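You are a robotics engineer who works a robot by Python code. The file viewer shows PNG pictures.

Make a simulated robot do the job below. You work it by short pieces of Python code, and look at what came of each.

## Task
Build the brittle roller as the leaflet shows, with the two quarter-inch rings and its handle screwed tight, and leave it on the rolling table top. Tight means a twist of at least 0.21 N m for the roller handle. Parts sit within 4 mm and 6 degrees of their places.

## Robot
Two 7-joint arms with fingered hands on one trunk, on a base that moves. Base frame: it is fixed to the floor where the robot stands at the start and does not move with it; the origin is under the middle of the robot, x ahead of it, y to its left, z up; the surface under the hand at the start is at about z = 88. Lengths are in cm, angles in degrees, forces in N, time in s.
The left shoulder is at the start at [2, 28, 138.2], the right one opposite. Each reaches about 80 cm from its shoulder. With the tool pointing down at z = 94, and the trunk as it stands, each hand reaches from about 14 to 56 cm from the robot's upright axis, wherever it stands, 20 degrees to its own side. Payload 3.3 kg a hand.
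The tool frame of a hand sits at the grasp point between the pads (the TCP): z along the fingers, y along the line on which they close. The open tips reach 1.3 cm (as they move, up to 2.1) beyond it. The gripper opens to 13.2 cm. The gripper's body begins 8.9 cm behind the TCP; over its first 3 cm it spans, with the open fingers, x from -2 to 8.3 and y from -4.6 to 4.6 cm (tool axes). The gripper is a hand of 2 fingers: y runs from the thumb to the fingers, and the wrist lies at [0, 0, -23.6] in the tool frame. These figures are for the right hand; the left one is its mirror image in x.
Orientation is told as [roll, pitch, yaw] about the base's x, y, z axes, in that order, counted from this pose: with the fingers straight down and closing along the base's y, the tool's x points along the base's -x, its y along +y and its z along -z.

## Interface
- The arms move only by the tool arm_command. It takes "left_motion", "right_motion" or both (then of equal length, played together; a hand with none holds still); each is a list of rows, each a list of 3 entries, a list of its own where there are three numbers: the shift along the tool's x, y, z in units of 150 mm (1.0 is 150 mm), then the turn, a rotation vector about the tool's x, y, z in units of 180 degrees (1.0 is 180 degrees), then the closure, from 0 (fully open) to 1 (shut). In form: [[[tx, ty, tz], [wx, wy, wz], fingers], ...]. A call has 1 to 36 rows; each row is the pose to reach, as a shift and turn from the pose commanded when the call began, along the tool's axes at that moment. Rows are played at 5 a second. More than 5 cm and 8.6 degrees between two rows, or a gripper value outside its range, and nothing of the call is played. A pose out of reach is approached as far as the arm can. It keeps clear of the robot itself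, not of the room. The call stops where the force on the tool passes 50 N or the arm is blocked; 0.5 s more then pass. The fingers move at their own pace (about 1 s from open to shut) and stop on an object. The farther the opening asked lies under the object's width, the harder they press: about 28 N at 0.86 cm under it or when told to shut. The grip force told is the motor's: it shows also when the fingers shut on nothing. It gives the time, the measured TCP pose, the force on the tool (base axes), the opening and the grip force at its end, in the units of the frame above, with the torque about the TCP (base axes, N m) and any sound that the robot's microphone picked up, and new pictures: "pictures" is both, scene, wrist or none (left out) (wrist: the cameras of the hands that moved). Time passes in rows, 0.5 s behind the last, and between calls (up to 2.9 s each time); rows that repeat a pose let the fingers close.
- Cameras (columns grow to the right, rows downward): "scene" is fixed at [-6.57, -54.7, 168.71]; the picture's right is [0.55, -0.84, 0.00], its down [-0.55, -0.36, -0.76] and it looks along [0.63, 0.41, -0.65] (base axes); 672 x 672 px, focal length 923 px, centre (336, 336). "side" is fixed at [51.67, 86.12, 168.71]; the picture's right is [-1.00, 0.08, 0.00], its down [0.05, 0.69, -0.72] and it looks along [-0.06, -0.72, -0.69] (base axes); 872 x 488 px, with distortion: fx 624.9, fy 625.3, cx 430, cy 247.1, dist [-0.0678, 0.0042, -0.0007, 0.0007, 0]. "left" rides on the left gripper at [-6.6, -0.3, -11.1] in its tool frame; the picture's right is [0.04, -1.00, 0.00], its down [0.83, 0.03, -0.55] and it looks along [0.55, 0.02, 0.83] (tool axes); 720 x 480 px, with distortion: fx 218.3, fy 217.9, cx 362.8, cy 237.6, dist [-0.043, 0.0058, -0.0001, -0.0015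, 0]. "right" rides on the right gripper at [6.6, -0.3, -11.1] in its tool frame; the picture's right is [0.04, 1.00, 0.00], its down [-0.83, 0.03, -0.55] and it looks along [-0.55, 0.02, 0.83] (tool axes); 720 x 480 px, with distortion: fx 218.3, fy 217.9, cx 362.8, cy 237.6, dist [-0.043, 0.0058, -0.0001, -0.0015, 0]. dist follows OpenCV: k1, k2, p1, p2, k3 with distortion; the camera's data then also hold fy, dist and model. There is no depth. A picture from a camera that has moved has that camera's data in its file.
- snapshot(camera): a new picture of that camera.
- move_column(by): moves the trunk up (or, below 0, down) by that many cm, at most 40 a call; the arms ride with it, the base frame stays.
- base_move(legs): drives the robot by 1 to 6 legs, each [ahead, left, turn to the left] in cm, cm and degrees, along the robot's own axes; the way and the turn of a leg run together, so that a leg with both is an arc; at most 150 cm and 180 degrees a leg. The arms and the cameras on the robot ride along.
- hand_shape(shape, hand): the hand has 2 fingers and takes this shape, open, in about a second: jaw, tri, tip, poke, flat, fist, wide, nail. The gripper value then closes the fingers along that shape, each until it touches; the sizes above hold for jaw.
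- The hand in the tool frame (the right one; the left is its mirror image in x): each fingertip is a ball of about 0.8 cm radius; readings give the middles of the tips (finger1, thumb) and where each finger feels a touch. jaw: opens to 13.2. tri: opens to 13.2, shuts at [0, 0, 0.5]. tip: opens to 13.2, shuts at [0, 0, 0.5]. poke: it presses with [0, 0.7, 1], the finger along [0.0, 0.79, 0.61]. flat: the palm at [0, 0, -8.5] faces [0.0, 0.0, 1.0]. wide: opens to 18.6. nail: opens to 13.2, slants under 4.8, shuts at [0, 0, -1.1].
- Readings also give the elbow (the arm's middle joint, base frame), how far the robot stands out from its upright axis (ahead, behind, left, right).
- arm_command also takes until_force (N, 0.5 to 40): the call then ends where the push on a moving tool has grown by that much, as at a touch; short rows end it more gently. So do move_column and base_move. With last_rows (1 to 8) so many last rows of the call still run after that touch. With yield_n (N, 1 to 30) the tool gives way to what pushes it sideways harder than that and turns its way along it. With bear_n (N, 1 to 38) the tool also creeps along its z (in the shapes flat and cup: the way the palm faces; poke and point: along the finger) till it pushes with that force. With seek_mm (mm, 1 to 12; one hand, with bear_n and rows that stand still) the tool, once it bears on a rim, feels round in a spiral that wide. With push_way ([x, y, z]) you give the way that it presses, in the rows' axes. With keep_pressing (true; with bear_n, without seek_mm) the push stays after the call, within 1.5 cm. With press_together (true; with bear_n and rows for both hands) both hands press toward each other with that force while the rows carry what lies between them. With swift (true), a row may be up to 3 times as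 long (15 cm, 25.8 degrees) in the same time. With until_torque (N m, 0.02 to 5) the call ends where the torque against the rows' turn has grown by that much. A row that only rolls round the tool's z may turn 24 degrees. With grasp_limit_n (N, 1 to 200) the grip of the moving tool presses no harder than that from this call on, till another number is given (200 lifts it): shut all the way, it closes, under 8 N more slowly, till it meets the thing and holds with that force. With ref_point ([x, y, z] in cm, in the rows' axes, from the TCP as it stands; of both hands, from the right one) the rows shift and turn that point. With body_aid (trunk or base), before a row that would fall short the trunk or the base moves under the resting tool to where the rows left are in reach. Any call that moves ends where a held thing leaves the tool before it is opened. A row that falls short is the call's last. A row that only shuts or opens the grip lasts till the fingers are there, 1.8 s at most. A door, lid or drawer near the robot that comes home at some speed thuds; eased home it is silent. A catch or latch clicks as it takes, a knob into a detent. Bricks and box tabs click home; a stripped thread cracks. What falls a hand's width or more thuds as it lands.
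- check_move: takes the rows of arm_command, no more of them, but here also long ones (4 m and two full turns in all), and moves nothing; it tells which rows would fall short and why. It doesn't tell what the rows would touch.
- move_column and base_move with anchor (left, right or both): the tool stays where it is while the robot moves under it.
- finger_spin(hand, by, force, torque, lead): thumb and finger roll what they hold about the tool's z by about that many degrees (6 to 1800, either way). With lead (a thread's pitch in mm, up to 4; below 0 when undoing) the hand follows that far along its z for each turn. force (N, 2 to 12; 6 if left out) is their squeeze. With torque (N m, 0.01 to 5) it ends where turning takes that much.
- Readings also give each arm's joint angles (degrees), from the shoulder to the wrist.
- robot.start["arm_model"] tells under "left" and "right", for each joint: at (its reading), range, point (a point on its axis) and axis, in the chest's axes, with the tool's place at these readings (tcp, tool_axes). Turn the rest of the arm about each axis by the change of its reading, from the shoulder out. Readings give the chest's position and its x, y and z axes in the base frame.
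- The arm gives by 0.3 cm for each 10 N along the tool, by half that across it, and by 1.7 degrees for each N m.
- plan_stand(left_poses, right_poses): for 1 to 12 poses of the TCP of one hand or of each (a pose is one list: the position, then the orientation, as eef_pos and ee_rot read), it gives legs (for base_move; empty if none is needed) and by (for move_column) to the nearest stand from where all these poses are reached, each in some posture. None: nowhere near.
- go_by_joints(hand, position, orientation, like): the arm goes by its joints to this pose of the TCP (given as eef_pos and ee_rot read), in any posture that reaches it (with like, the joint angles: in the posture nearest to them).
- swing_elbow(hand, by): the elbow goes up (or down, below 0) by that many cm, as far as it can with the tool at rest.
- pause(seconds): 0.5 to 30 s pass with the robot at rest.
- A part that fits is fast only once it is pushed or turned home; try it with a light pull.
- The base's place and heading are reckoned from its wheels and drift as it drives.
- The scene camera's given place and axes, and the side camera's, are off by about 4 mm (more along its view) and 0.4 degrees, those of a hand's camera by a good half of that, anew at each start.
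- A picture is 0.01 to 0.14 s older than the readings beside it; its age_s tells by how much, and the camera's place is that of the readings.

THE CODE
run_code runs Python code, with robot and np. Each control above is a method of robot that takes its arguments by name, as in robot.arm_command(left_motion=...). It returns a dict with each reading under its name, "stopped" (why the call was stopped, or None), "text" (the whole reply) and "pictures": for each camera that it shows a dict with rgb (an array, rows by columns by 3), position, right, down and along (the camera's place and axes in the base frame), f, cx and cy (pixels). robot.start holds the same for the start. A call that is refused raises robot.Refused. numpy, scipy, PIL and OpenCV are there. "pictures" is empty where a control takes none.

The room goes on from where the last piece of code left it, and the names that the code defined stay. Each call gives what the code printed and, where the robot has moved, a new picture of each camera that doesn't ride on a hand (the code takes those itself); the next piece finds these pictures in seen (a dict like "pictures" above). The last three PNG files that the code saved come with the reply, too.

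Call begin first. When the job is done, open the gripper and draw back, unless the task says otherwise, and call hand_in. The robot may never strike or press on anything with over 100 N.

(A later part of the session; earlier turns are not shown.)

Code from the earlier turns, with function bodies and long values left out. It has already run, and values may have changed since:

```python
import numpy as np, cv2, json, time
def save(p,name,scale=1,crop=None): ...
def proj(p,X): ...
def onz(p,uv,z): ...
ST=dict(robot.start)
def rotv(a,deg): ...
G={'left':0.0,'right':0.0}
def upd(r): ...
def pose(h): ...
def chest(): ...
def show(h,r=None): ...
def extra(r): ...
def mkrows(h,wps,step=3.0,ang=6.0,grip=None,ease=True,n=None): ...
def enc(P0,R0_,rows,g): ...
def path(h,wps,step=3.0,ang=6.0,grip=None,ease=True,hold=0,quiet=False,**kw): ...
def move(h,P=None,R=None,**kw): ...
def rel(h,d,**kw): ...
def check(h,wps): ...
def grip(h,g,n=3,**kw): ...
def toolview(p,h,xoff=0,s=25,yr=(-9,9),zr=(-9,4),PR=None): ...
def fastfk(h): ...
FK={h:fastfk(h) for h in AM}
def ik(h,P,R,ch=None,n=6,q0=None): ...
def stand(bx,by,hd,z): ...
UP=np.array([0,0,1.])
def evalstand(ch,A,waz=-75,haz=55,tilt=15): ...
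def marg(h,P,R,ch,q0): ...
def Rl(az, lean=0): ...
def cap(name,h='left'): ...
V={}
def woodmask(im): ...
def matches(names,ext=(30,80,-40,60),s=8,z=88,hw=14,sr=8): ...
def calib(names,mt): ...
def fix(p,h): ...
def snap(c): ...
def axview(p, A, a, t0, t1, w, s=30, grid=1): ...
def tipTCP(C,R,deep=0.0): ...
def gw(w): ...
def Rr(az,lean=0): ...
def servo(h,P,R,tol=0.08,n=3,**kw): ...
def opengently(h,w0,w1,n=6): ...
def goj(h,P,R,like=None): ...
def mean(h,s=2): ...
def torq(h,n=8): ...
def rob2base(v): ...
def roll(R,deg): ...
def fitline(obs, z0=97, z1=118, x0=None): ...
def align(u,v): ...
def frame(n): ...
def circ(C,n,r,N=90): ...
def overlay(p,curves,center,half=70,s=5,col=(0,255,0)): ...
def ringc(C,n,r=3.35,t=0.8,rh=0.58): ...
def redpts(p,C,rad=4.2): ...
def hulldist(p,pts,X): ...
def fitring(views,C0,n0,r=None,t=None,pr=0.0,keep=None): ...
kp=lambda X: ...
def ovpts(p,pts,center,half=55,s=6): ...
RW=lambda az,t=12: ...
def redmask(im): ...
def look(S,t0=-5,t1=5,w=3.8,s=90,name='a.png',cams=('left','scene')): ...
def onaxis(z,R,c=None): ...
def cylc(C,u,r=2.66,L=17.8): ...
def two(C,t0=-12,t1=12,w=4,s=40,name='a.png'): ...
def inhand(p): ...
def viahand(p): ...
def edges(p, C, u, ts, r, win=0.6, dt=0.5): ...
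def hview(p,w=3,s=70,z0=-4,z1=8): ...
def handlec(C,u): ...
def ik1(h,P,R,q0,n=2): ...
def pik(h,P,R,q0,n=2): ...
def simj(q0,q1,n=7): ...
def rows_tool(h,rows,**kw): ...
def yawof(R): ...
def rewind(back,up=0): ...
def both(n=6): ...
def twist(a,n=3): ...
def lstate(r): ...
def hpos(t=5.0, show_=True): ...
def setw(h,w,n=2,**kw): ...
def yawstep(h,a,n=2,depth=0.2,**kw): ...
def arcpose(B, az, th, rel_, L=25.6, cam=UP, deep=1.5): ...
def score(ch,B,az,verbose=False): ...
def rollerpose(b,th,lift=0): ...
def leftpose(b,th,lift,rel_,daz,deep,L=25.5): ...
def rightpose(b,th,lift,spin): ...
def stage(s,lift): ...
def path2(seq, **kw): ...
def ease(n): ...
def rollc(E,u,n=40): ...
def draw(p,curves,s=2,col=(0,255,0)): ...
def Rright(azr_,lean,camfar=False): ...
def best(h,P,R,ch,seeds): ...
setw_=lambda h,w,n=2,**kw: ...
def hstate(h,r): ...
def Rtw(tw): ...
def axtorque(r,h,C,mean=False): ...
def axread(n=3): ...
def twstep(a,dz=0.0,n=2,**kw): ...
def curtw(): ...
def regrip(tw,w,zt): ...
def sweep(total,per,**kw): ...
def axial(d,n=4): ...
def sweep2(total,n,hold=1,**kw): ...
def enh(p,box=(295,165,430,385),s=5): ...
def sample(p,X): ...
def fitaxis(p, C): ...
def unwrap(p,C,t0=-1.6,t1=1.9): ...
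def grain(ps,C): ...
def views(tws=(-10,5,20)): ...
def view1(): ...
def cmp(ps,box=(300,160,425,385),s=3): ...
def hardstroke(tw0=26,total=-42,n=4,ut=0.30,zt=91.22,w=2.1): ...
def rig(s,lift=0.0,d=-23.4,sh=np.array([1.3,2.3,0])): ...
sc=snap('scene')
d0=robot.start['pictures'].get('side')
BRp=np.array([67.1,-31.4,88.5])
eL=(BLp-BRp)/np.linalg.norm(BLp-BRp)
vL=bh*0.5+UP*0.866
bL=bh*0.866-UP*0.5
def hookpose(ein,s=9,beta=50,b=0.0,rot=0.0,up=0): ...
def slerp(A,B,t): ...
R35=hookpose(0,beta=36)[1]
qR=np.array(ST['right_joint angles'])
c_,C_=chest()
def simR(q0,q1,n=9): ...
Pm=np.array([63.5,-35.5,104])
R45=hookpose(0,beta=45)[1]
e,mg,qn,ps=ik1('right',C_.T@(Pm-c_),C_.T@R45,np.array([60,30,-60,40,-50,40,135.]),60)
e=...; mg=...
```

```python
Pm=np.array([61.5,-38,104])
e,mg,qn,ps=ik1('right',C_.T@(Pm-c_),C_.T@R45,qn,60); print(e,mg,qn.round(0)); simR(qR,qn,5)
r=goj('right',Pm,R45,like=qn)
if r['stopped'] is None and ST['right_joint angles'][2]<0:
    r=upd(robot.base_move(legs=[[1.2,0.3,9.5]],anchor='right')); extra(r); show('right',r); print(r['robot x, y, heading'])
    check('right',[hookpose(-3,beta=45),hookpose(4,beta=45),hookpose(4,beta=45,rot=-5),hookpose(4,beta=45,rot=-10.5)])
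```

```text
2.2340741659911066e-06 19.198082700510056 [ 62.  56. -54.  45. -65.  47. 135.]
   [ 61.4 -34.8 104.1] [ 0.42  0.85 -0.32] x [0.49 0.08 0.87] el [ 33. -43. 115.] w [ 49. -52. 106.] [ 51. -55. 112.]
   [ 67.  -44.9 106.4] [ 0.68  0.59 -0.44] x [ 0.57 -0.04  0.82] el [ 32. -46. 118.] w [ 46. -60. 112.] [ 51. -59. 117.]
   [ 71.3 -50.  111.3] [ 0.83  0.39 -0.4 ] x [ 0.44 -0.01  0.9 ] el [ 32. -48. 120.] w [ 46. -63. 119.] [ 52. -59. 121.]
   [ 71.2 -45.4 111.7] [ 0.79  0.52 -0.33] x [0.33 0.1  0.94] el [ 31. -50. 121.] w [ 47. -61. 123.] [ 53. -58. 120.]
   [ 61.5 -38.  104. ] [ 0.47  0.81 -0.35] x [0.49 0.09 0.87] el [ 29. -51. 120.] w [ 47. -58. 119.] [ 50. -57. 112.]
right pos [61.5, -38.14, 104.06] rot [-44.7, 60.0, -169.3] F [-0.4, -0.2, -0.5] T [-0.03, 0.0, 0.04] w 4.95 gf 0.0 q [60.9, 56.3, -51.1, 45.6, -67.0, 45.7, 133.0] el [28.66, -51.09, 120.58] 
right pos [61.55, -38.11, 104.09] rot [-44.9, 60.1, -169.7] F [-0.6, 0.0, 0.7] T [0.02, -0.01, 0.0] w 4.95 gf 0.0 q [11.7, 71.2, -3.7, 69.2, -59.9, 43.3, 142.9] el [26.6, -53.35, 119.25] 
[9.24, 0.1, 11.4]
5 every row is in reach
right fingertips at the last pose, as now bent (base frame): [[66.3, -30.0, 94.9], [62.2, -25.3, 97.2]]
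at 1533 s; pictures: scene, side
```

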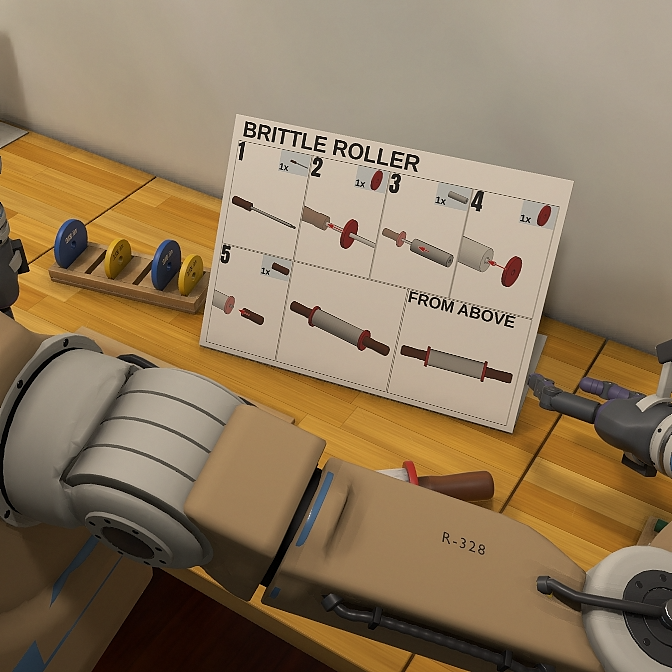

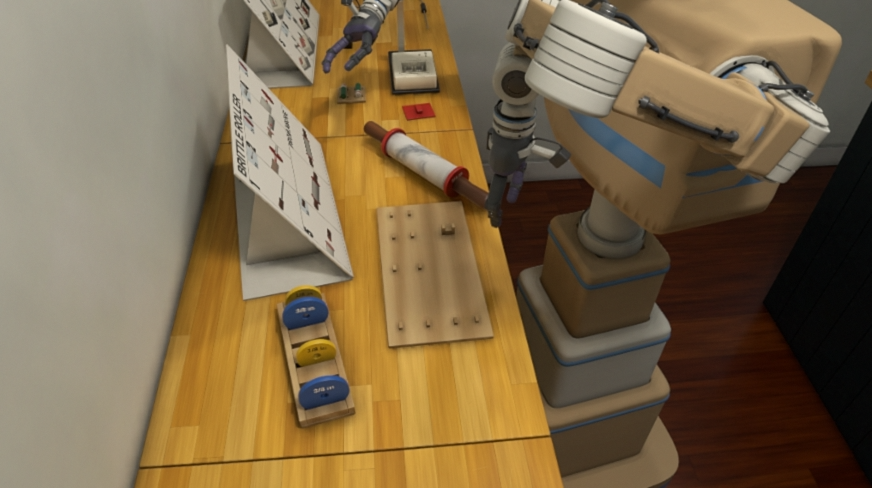

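```python
P1,R1=hookpose(-5,beta=45)
r=path('right',[(P1+np.array([-1,-1,3]),R1),(P1,R1)],step=1.5,until_force=4); servo('right',P1,R1,n=2)
pr2=snap('right'); im=pr2['rgb'].copy()
for s in np.arange(0,30,2):
    u,v=proj(pr2,BRp+s*vL); cv2.circle(im,(int(round(u)),int(round(v))),2,(0,255,0),-1)
save(im,'a.png',scale=1.5)
```

```text
| right hand out of reach, approached as far as the arm can: row 13 (row 13: joint 7 at its end (1 is at the shoulder); short by 0.8 cm and 0.0 degrees)
   | right joints allow a turn about the tool's z of: [0.0, -360.0]
right pos [72.17, -35.76, 96.9] rot [-45.1, 60.0, -169.6] F [-0.3, -0.1, 1.2] T [-0.02, -0.02, 0.0] w 4.95 gf 0.0 q [60.5, 45.4, -87.7, 13.8, -7.5, 75.9, 172.7] el [39.47, -42.04, 116.92] 
right pos [72.46, -35.44, 96.35] rot [-45.0, 60.3, -169.7] F [-0.4, 1.0, 0.2] T [-0.02, -0.01, -0.01] w 4.95 gf 0.0 q [60.6, 43.2, -87.8, 9.8, -8.3, 77.5, 171.8] el [40.01, -40.86, 116.25]
at 1541 s; pictures: scene, side, a.png
```

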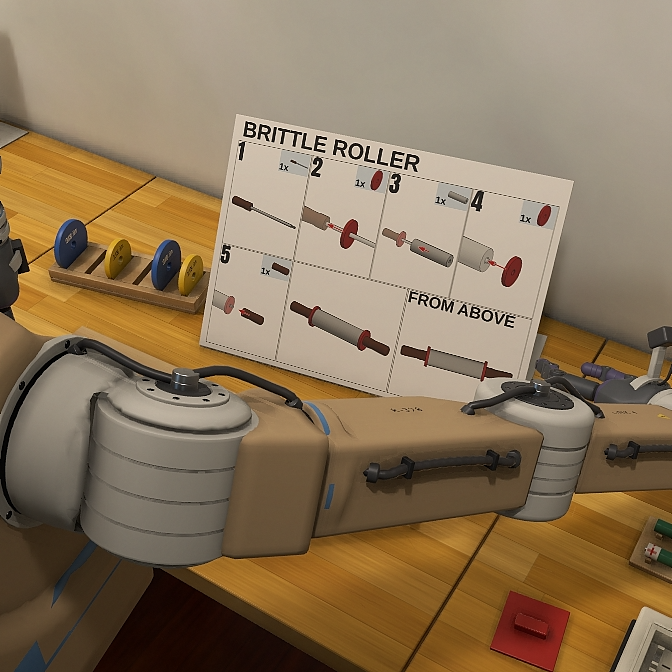

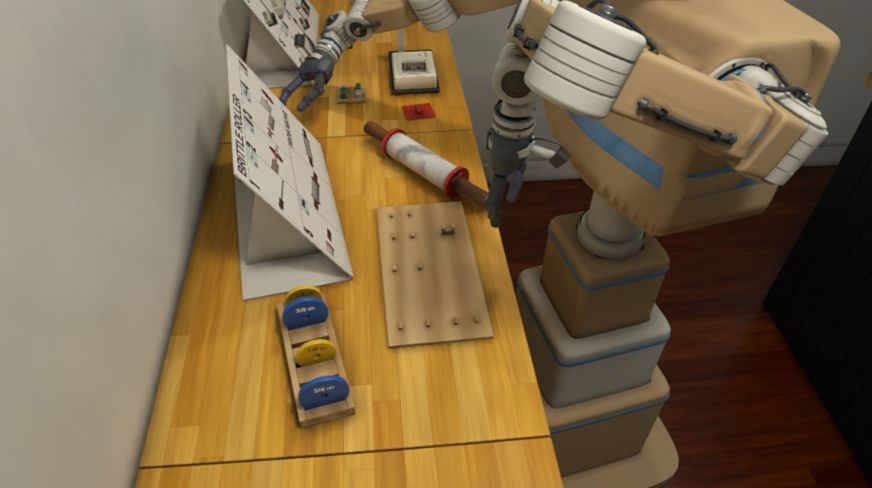

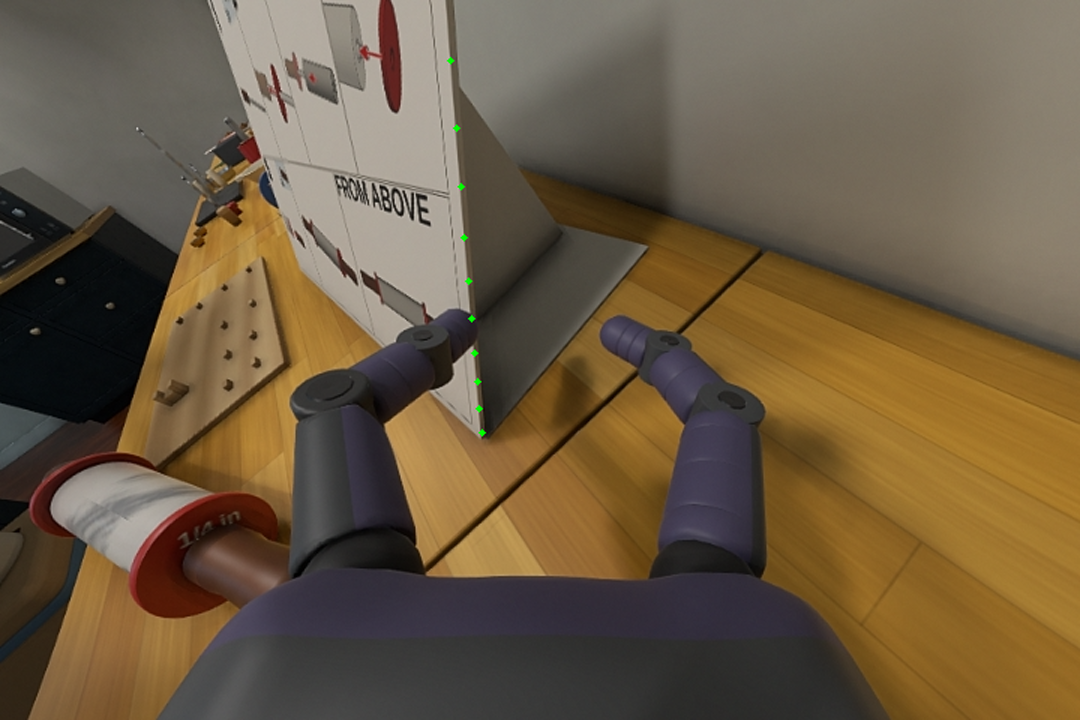

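```python
r=path('right',[hookpose(-1,beta=45),hookpose(3.8,beta=45)],step=0.6,until_force=2)
pr3=snap('right'); save(pr3,'a.png',scale=1.5); print(r.get('right_touch'))
```

```text
| right joints allow a turn about the tool's z of: [60.0, -360.0]
right pos [70.72, -26.63, 96.12] rot [-45.0, 59.7, -169.6] F [0.1, -1.3, 0.3] T [0.0, 0.02, 0.02] w 4.95 gf 0.1 q [45.1, 52.9, -47.1, 52.6, -41.8, 38.5, 146.8] el [35.54, -45.89, 115.83] 
None
at 1546 s; pictures: scene, side, a.png
```

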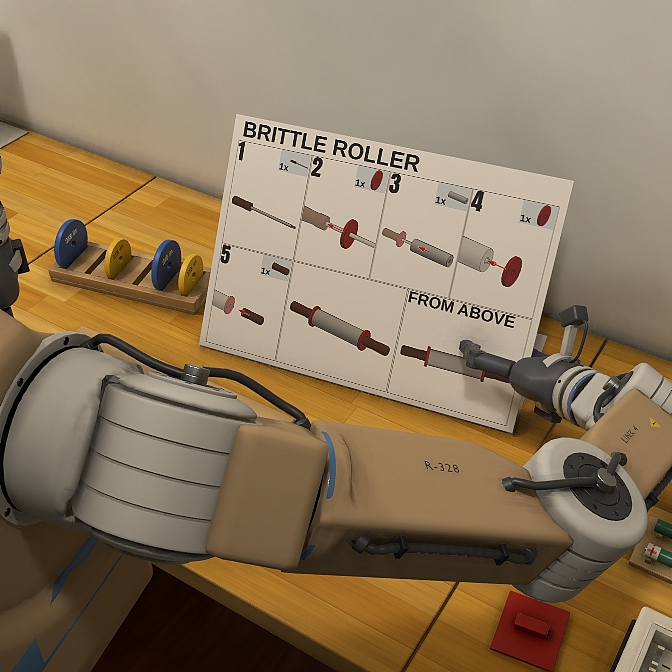

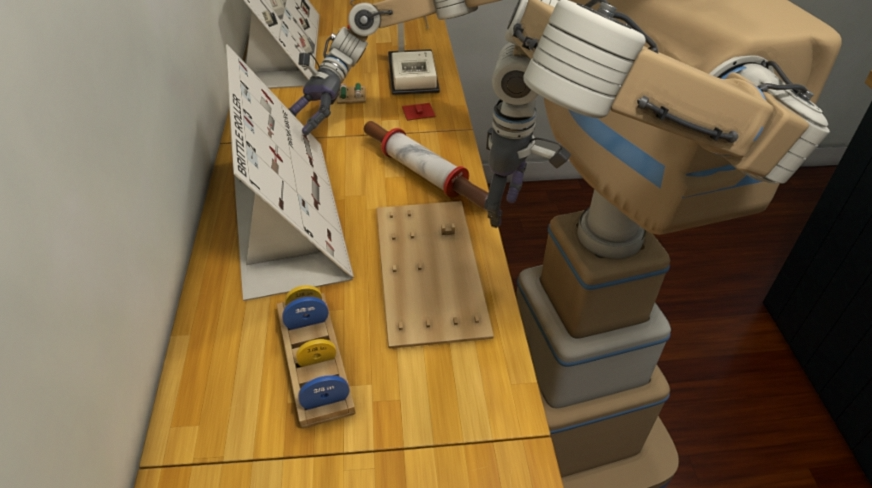

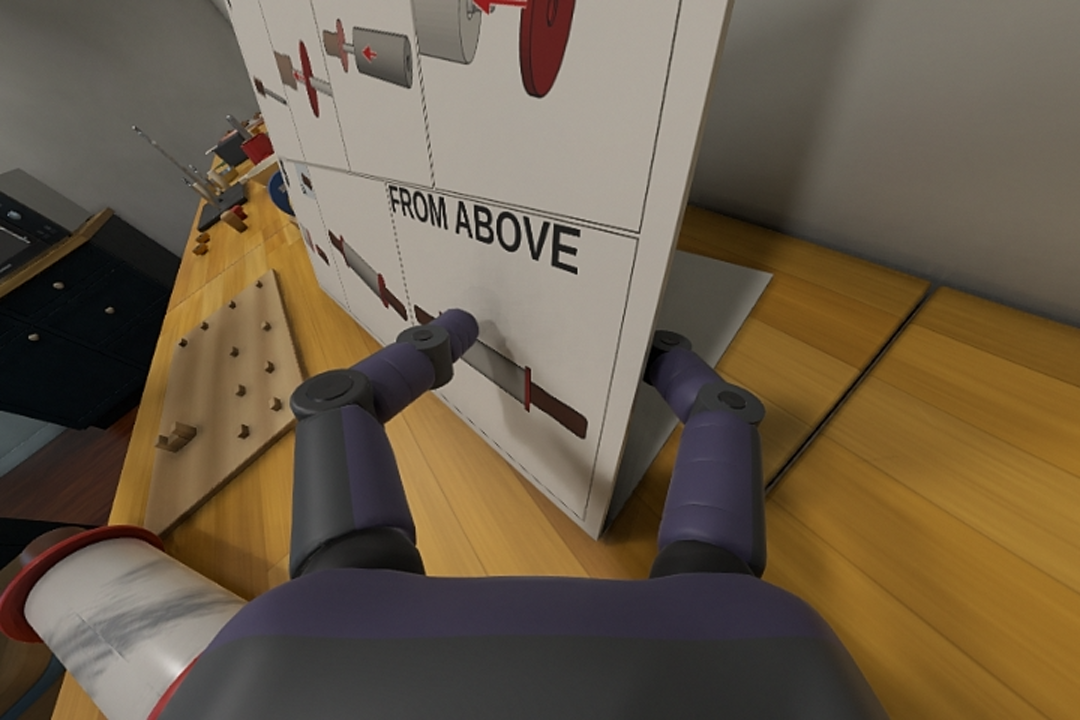

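```python
r=path('right',[hookpose(3.8,beta=45,rot=-a) for a in (2,4,6.5)],step=0.35,until_force=12)
print(r.get('right_touch'))
def leaf():
    s=snap('scene'); d=snap('side'); p=snap('right'); return s,d,p
s_,d_,p_=leaf(); save(p_,'a.png',scale=1.5)
```

```text
| right joints allow a turn about the tool's z of: [50.0, -360.0]
right pos [66.56, -27.89, 96.44] rot [-44.9, 60.1, -176.0] F [-1.1, 0.0, -0.4] T [0.04, 0.01, 0.02] w 5.05 gf 0.2 q [18.0, 60.0, -24.5, 78.5, -32.3, 25.4, 156.2] el [28.47, -50.27, 113.69] 
[[-0.01, 3.71, -1.17], None]
at 1550 s; pictures: scene, side, a.png
```

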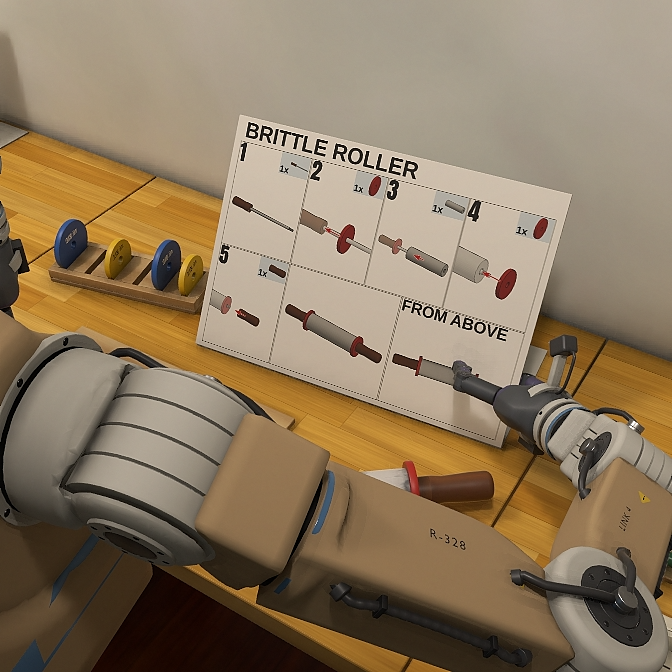

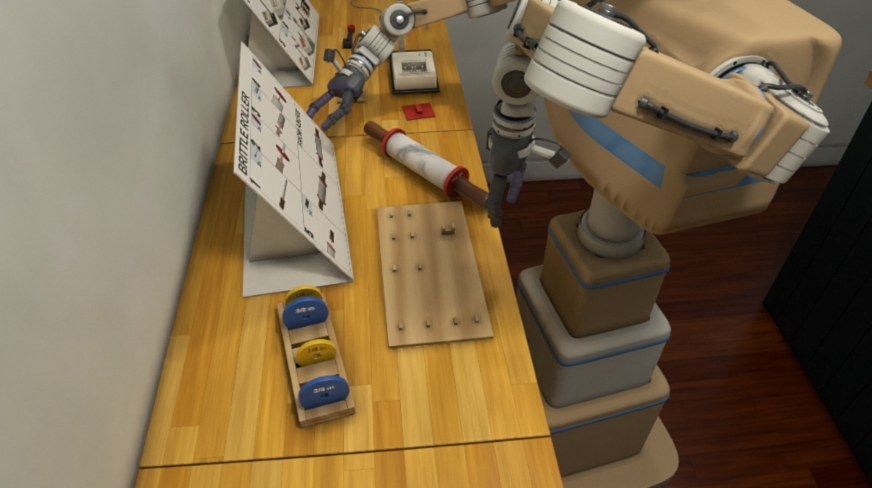

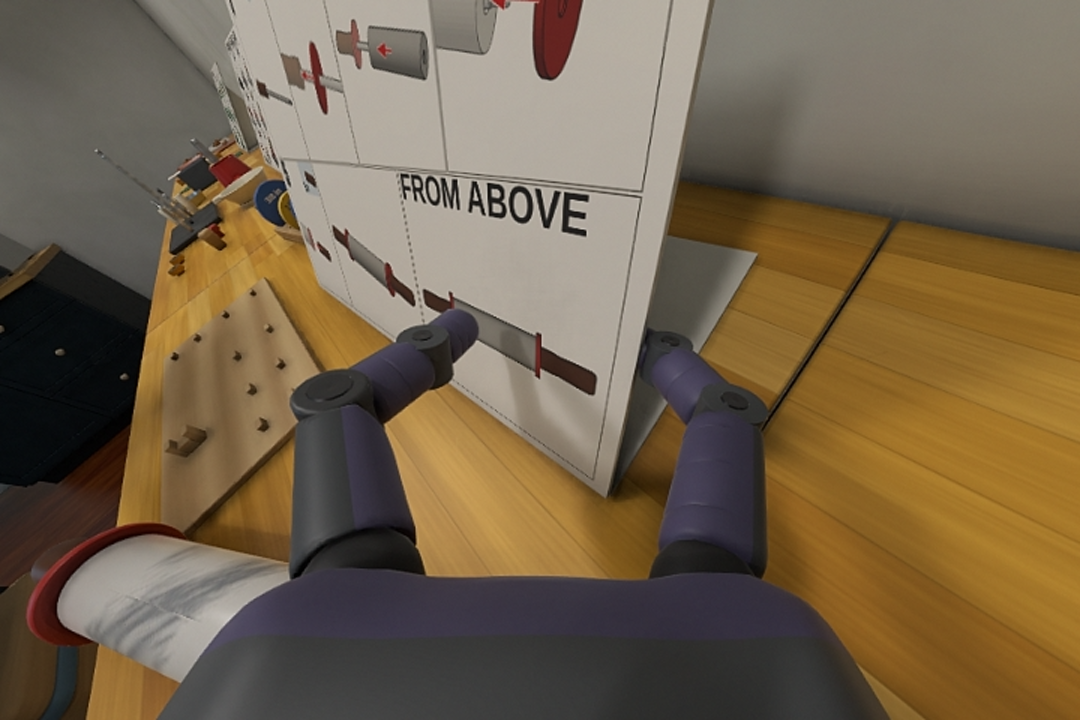

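```python
print(onz(s_,(196,343),88.3),onz(s_,(500,447),88.3),'goal',onz(sc,(194,349),88.3),onz(sc,(484,478),88.3))
r=path('right',[hookpose(3.8-0.08*(a-6.5),beta=45,rot=-a,s=9.2) for a in (9,12)],step=0.35,until_force=12)
print(r.get('right_touch'))
s_,d_,p_=leaf(); save(p_,'a.png',scale=1.5)
```

```text
[60.07 10.74 88.3 ] [ 65.17 -30.86  88.3 ] goal [59.  10.2 88.3] [ 59.9  -31.38  88.3 ]
   | right joints allow a turn about the tool's z of: [40.0, -350.0]
right pos [63.07, -28.72, 96.53] rot [-44.8, 60.0, 178.6] F [1.2, 0.5, -0.2] T [0.02, -0.01, 0.04] w 5.07 gf 0.0 q [-2.6, 63.9, -12.8, 93.8, -21.0, 17.5, 162.9] el [23.96, -52.41, 114.62] 
[[0.04, 3.32, -0.62], None]
at 1553 s; pictures: scene, side, a.png
```

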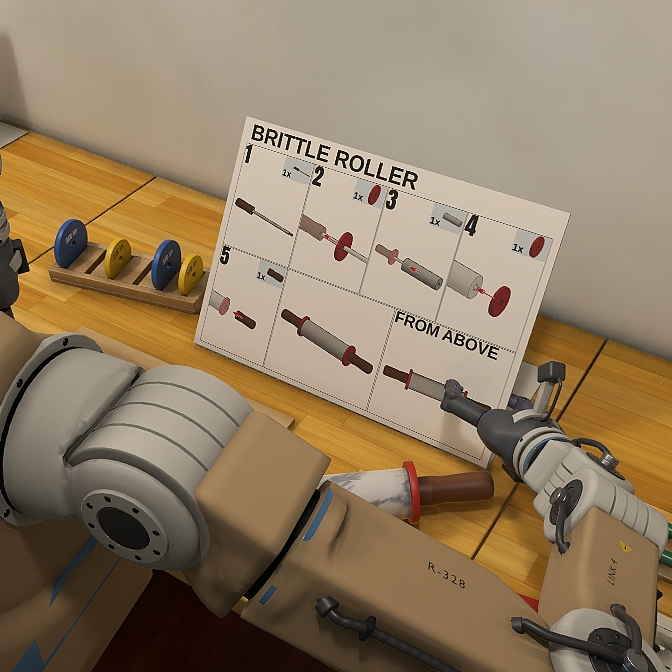

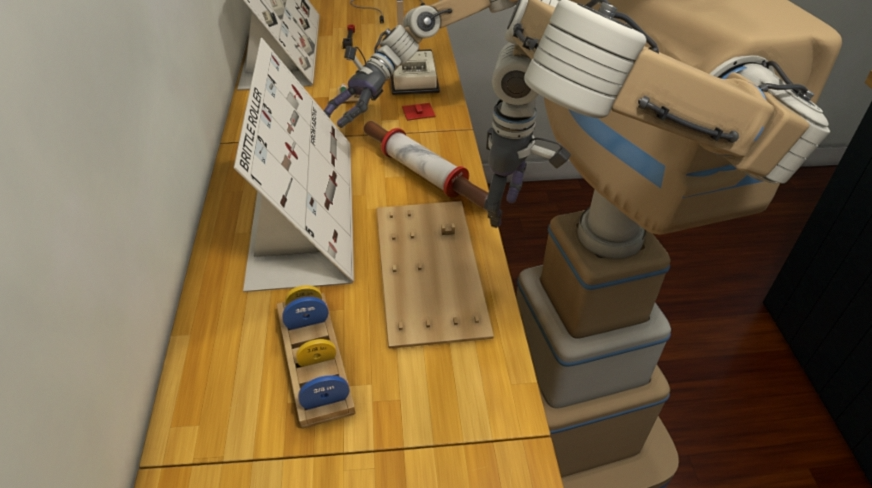

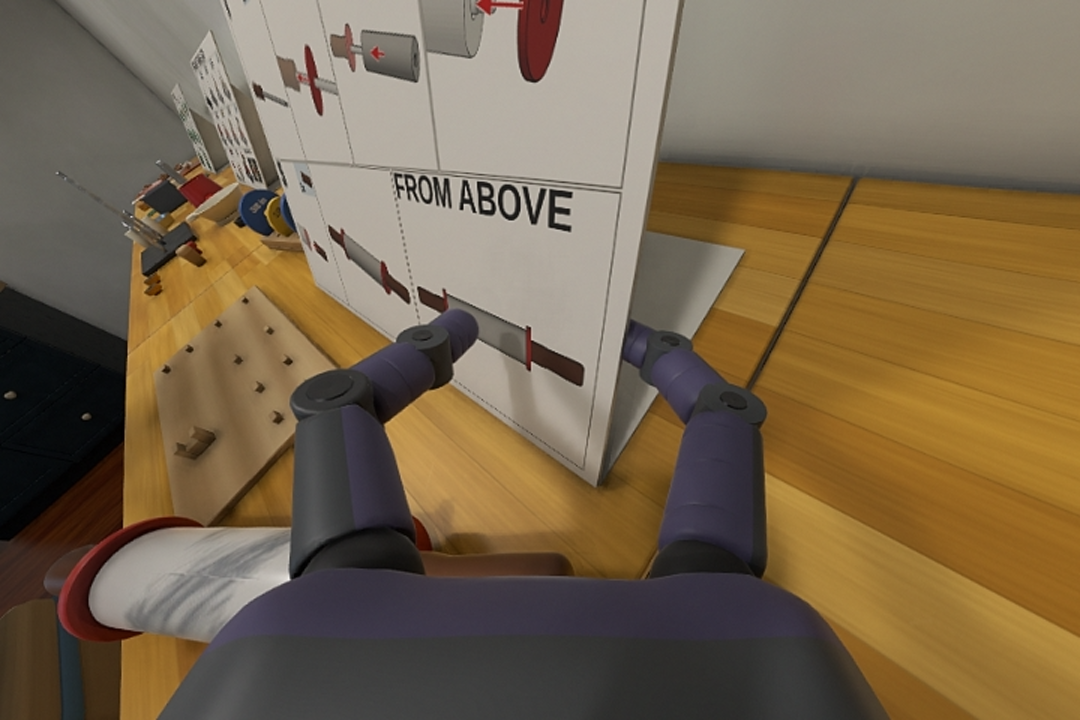

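```python
P,R=pose('right'); r=move('right',P+np.array([-0.9,0,0.1]),R,step=0.3,until_force=6)
Q=rotv(UP,-11.3); e2=Q@eL; b2=Q@bL; v2=Q@vL
P,R=pose('right'); r=path('right',[(P+np.array([1.5,0,0]),R),(P+np.array([1.5,0,0])-3*e2+0.5*v2,R),(P+np.array([1.5,0,0])-8.5*e2+2.5*v2,R)],step=0.6,until_force=3)
s_,d_,p_=leaf(); save(p_,'a.png',scale=1.5)
```

```text
| right joints allow a turn about the tool's z of: [40.0, -350.0]
right pos [62.15, -28.87, 96.59] rot [-44.8, 60.0, 178.6] F [0.4, 0.1, -0.3] T [0.03, -0.01, 0.0] w 5.01 gf 0.1 q [-6.0, 64.7, -11.0, 96.0, -19.4, 17.2, 163.4] el [23.24, -52.72, 114.78] 
   | right joints allow a turn about the tool's z of: [40.0, -360.0]
right pos [64.79, -37.14, 98.8] rot [-44.8, 60.0, 178.7] F [1.0, -0.1, -0.6] T [0.01, -0.01, 0.01] w 5.04 gf 0.0 q [1.2, 69.8, -11.4, 78.5, -26.7, 33.6, 161.9] el [25.02, -53.33, 117.26]
at 1559 s; pictures: scene, side, a.png
```

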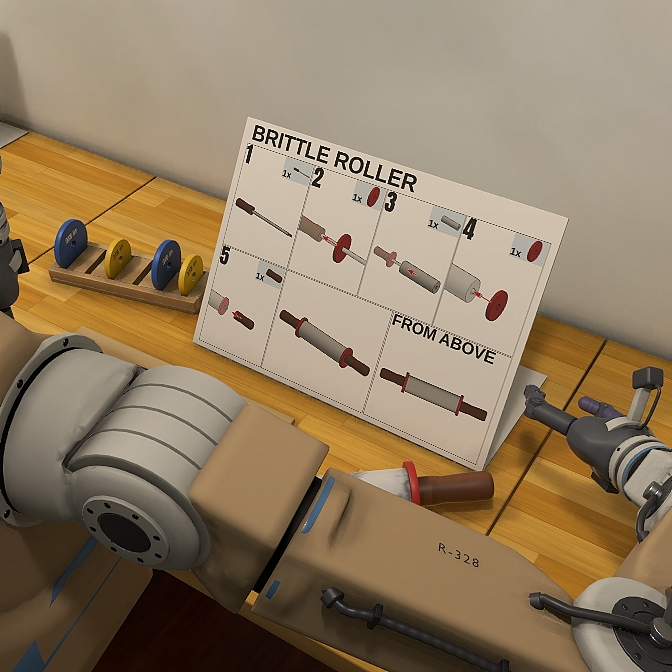

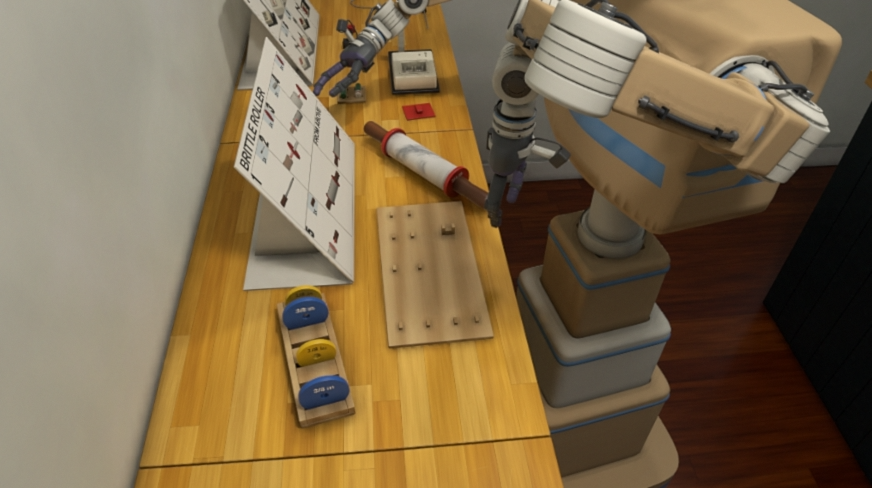

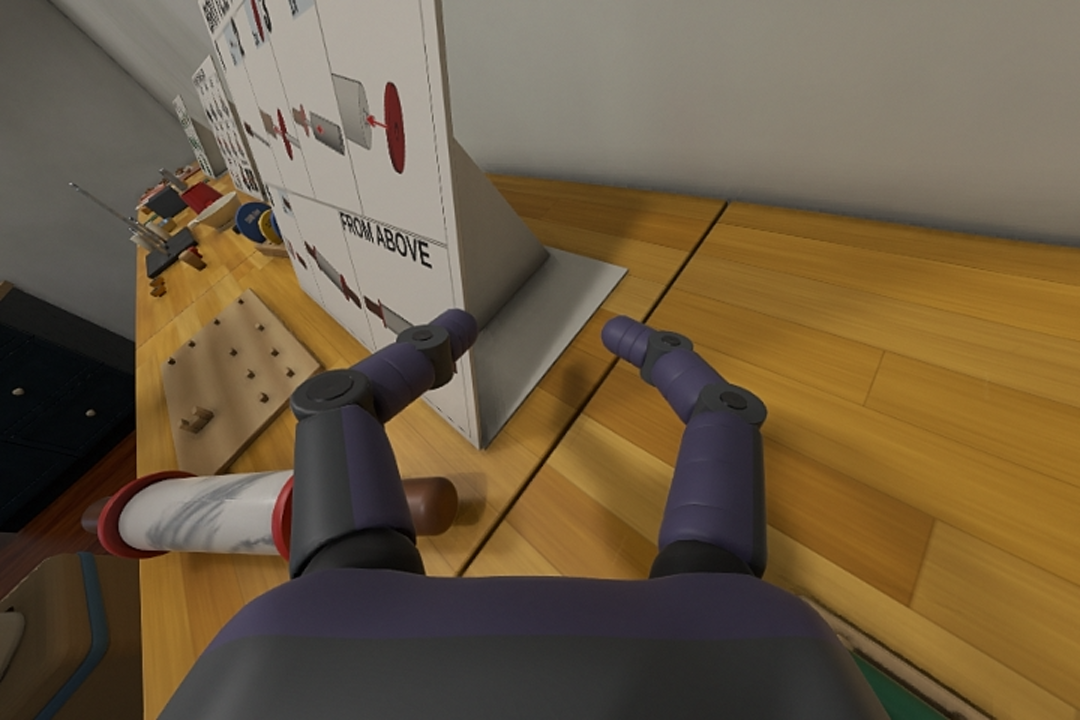

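```python
P,R=pose('right'); move('right',P+np.array([0,-1.5,2]),R,step=1.5)
r=upd(robot.move_column(by=10)); extra(r); show('right',r); show('left',r)
r=upd(robot.base_move(legs=[[-12,2,0]])); extra(r); show('right',r); show('left',r); print(r['robot x, y, heading'])
p_=snap('right'); save(p_,'a.png',scale=1.5)
print([k for k in V.keys()])
```

```text
| right joints allow a turn about the tool's z of: [40.0, -360.0]
right pos [64.68, -38.78, 100.91] rot [-44.9, 60.0, 178.6] F [0.1, -0.1, 0.5] T [-0.03, 0.02, 0.02] w 5.04 gf 0.0 q [-0.7, 70.7, -4.2, 77.6, -32.9, 34.9, 160.6] el [24.77, -53.91, 117.79] 
right pos [64.79, -38.83, 110.79] rot [-44.9, 60.0, 178.5] F [-0.1, 0.5, 0.8] T [0.01, 0.0, -0.05] w 5.04 gf 0.0 q [5.9, 59.8, 11.0, 71.1, -59.2, 25.9, 144.0] el [26.16, -51.57, 123.93] 
left pos [34.13, 11.17, 114.47] rot [0.5, 0.4, 147.6] F [-0.4, -0.3, 0.0] T [0.0, -0.02, -0.03] w 4.74 gf 0.1 q [106.5, 3.7, -88.3, 118.3, -83.8, 15.3, 72.3] el [33.72, 32.16, 146.11] 
right pos [52.67, -39.21, 110.76] rot [-44.9, 60.0, 178.6] F [-1.0, -0.2, -0.2] T [-0.01, 0.02, -0.02] w 5.04 gf 0.1 q [5.8, 59.8, 11.0, 71.1, -59.2, 25.9, 144.0] el [13.84, -51.89, 124.08] 
left pos [22.04, 10.9, 114.51] rot [0.5, 0.4, 147.7] F [0.0, -0.2, 0.5] T [-0.01, 0.05, -0.01] w 4.74 gf 0.0 q [106.6, 3.7, -88.3, 118.3, -83.8, 15.2, 72.3] el [21.62, 31.78, 146.04] 
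[-2.59, -0.52, 11.3]
['v0', 'v1', 'v2', 'v3', 'v4', 'v5', 'v6', 'v7', 'v8', 'v9', 'h1', 'h2', 'h3', 'h4', 'h5', 'h6', 'h7', 'h8', 'k0', 'k1', 'k2', 'k3', 'a1', 'a2', 'a3', 'a4', 'b0', 'b1', 'b2', 'b3', 'b4', 'b5', 'b6', 'b7', 'b8', 'b9', 'r0', 'r1', 'r2', 'r3', 'r4', 'r5', 'r6', 'r7', 'c0', 'c1', 'c2', 'c3', 'c4', 'c5', 'd0', 'd1', 'd2', 'd3', 'e0', 'e1', 'k4', 'k5', 'k6', 'm0', 'last_left', 'last_scene', 'last_right', 'n0', 'n1', 'n2', 'n3', 'n4', 'n5', 'n6', 'n7', 'n8', 'n9', 'n10', 'o0', 'o1', 'o2', 'o3', 'o4', 'last_side', 'k7', 'k8', 'm1', 'q0', 'q1', 'q2', 'q3', 'q4', 'q5', 'q6', 'h_before', 'h_closed', 'h_lift', 'h_lift2', 'h_lift3', 'pre1', 'l', 'r', 'l120', 'l118', 'l1', 'l2', 'cr', 'cr2', 'cr3', 'l0']
at 1564 s; pictures: scene, side, a.png
```

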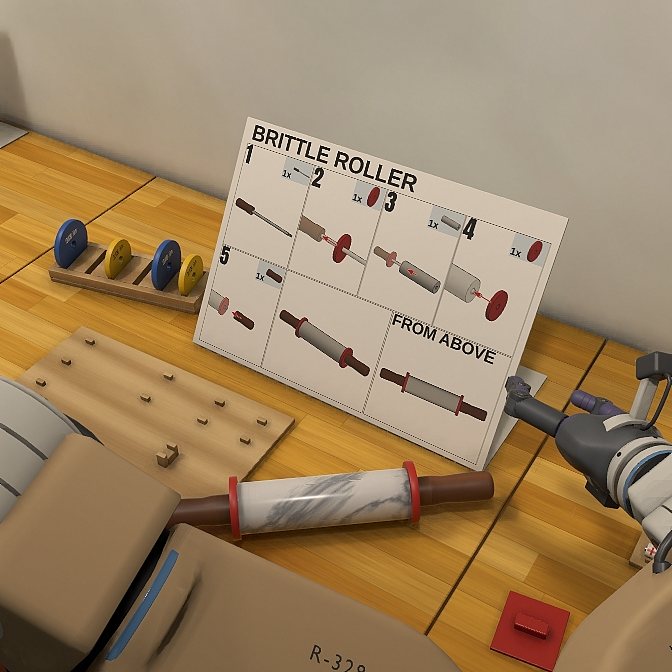

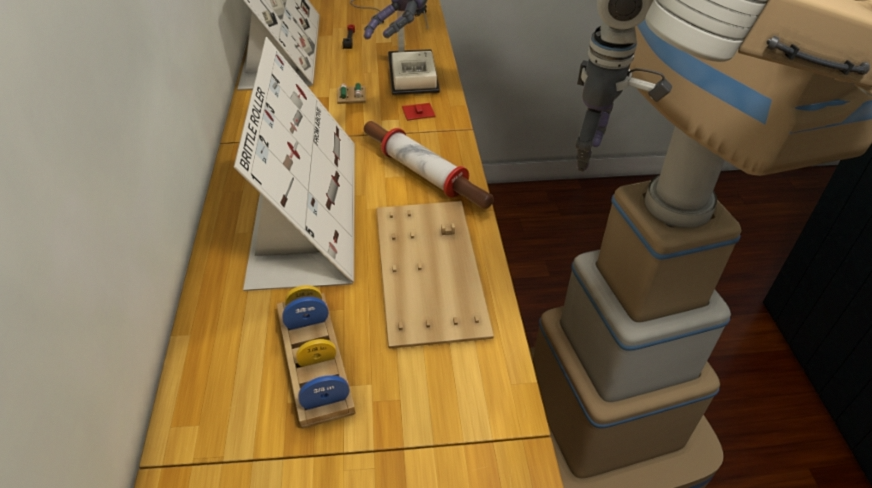

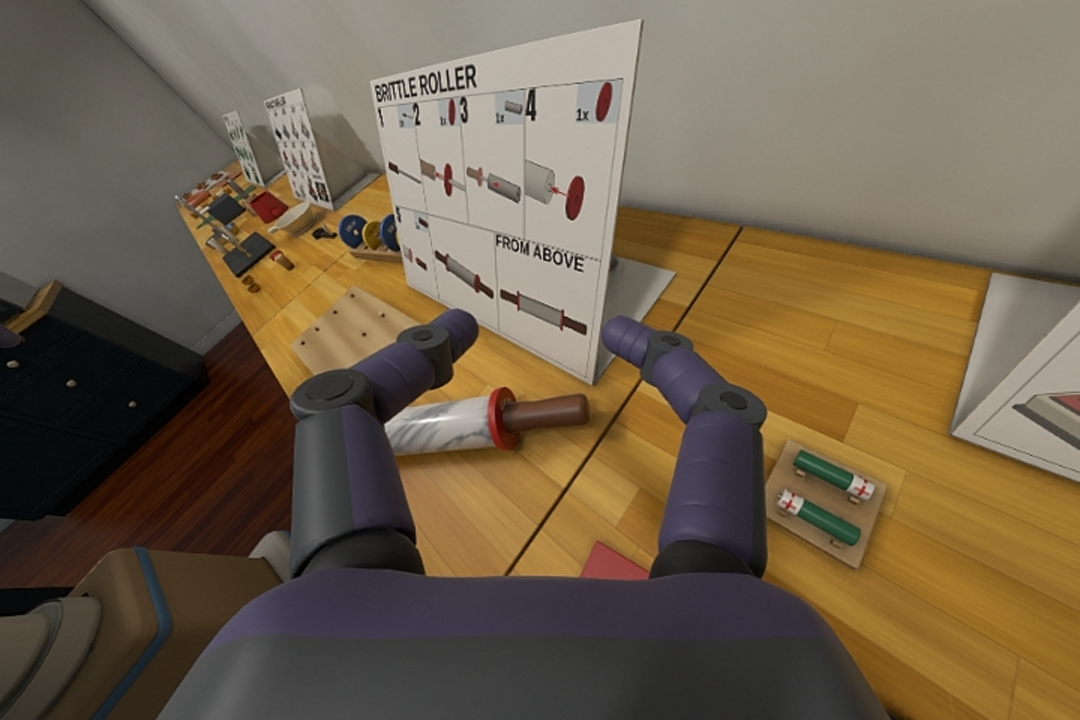

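```python
sA=snap('scene')
r=upd(robot.arm_command(left_motion=[[[0,0,0],[0,0,0],0.0]]*3,right_motion=[[[0,0,0],[0,0,0],0.0]]*3)); G['left']=G['right']=0; extra(r)
r=upd(robot.pause(seconds=20)); extra(r); show('left',r); show('right',r)
sB=snap('scene'); dB=snap('side')
save(np.vstack([sA['rgb'][445:555,150:510],sB['rgb'][445:555,150:510]]),'a.png',scale=3.5)
save(cv2.addWeighted(d0['rgb'],0.5,dB['rgb'],0.5,0)[0:450,170:560],'b.png',scale=2)
print('leaflet corners now',onz(sB,(193,341),88.3),onz(sB,(482,471),88.3),'start',onz(sB,(194,349),88.3),onz(sB,(484,478),88.3))
```

```text
| left joints allow a turn about the tool's z of: [250.0, -100.0]
   | right joints allow a turn about the tool's z of: [40.0, -350.0]
left pos [22.04, 10.76, 114.57] rot [0.5, 0.5, 147.7] F [-0.3, -0.4, 0.2] T [-0.03, 0.0, 0.02] w 13.18 gf 0.0 q [106.5, 3.9, -88.2, 118.8, -83.8, 15.2, 72.6] el [21.89, 31.95, 146.07] 
right pos [52.63, -39.22, 110.8] rot [-44.9, 60.0, 178.6] F [-0.7, 0.0, -0.6] T [0.0, 0.0, -0.01] w 13.18 gf 0.0 q [5.6, 59.8, 11.2, 71.3, -59.2, 25.9, 144.1] el [13.84, -51.89, 124.08] 
leaflet corners now [60.16 11.33 88.3 ] [ 60.71 -30.73  88.3 ] start [59.  10.2 88.3] [ 59.9  -31.38  88.3 ]
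at 1586 s; pictures: scene, side, a.png, b.png
```

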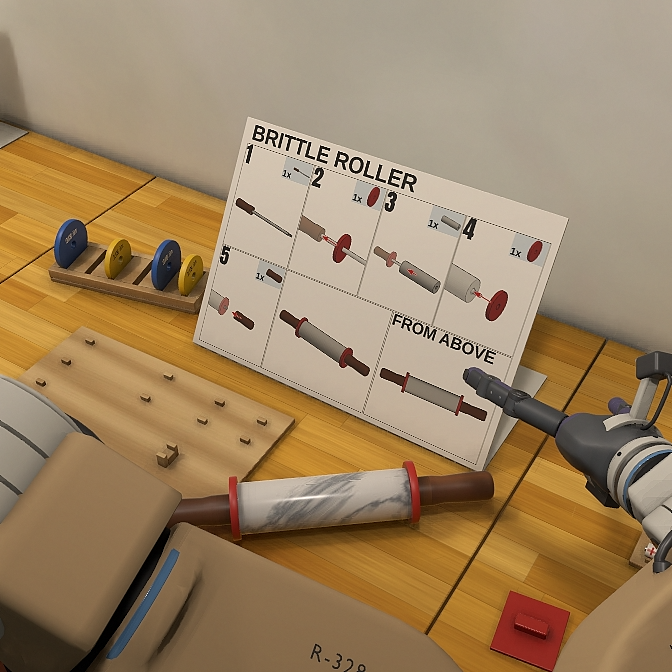

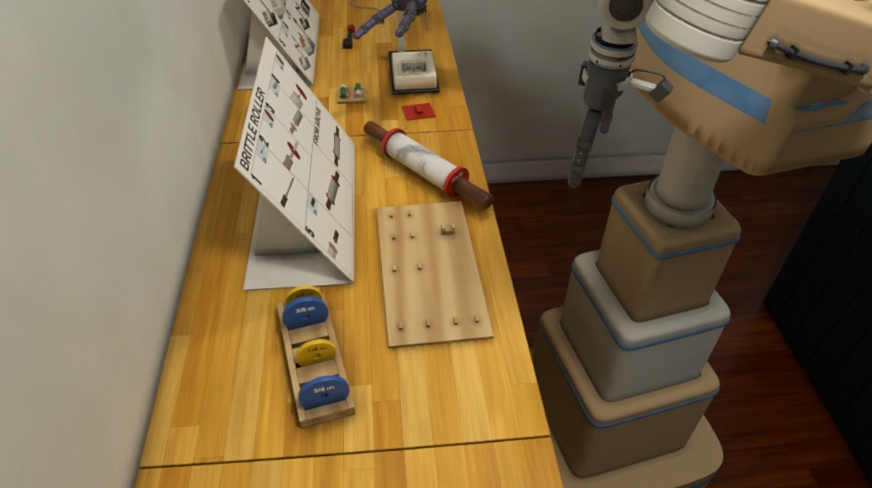

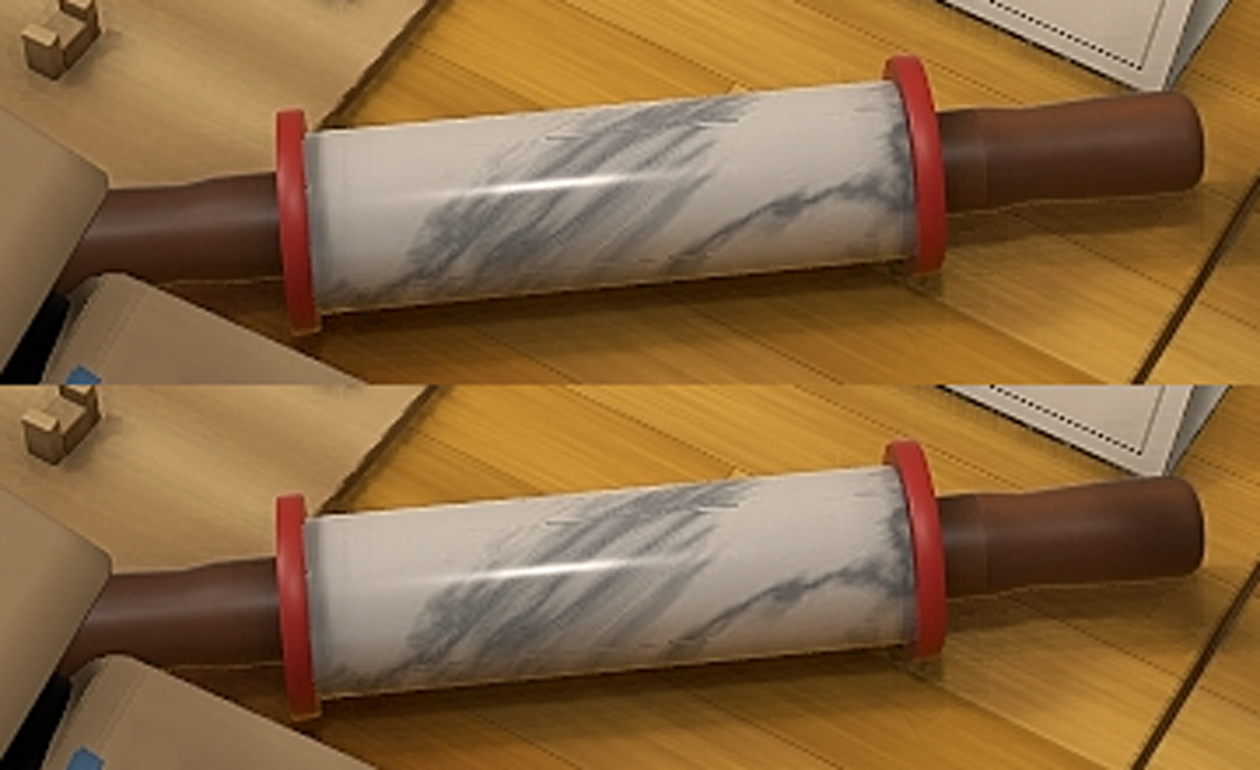

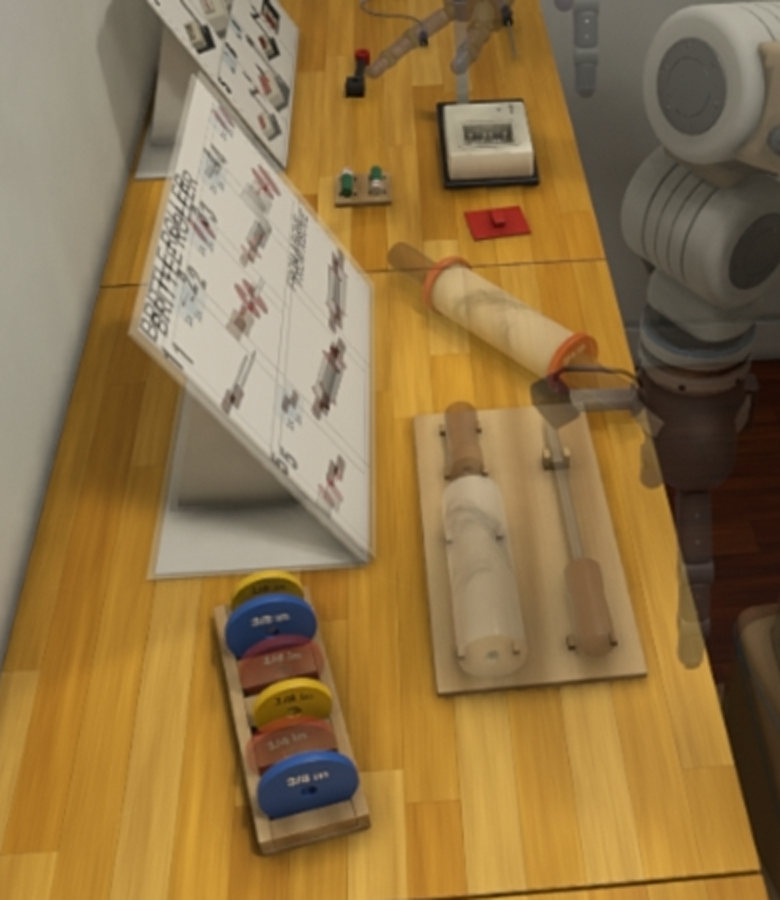

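Request:
hand_in()

```text
Handed in.
```

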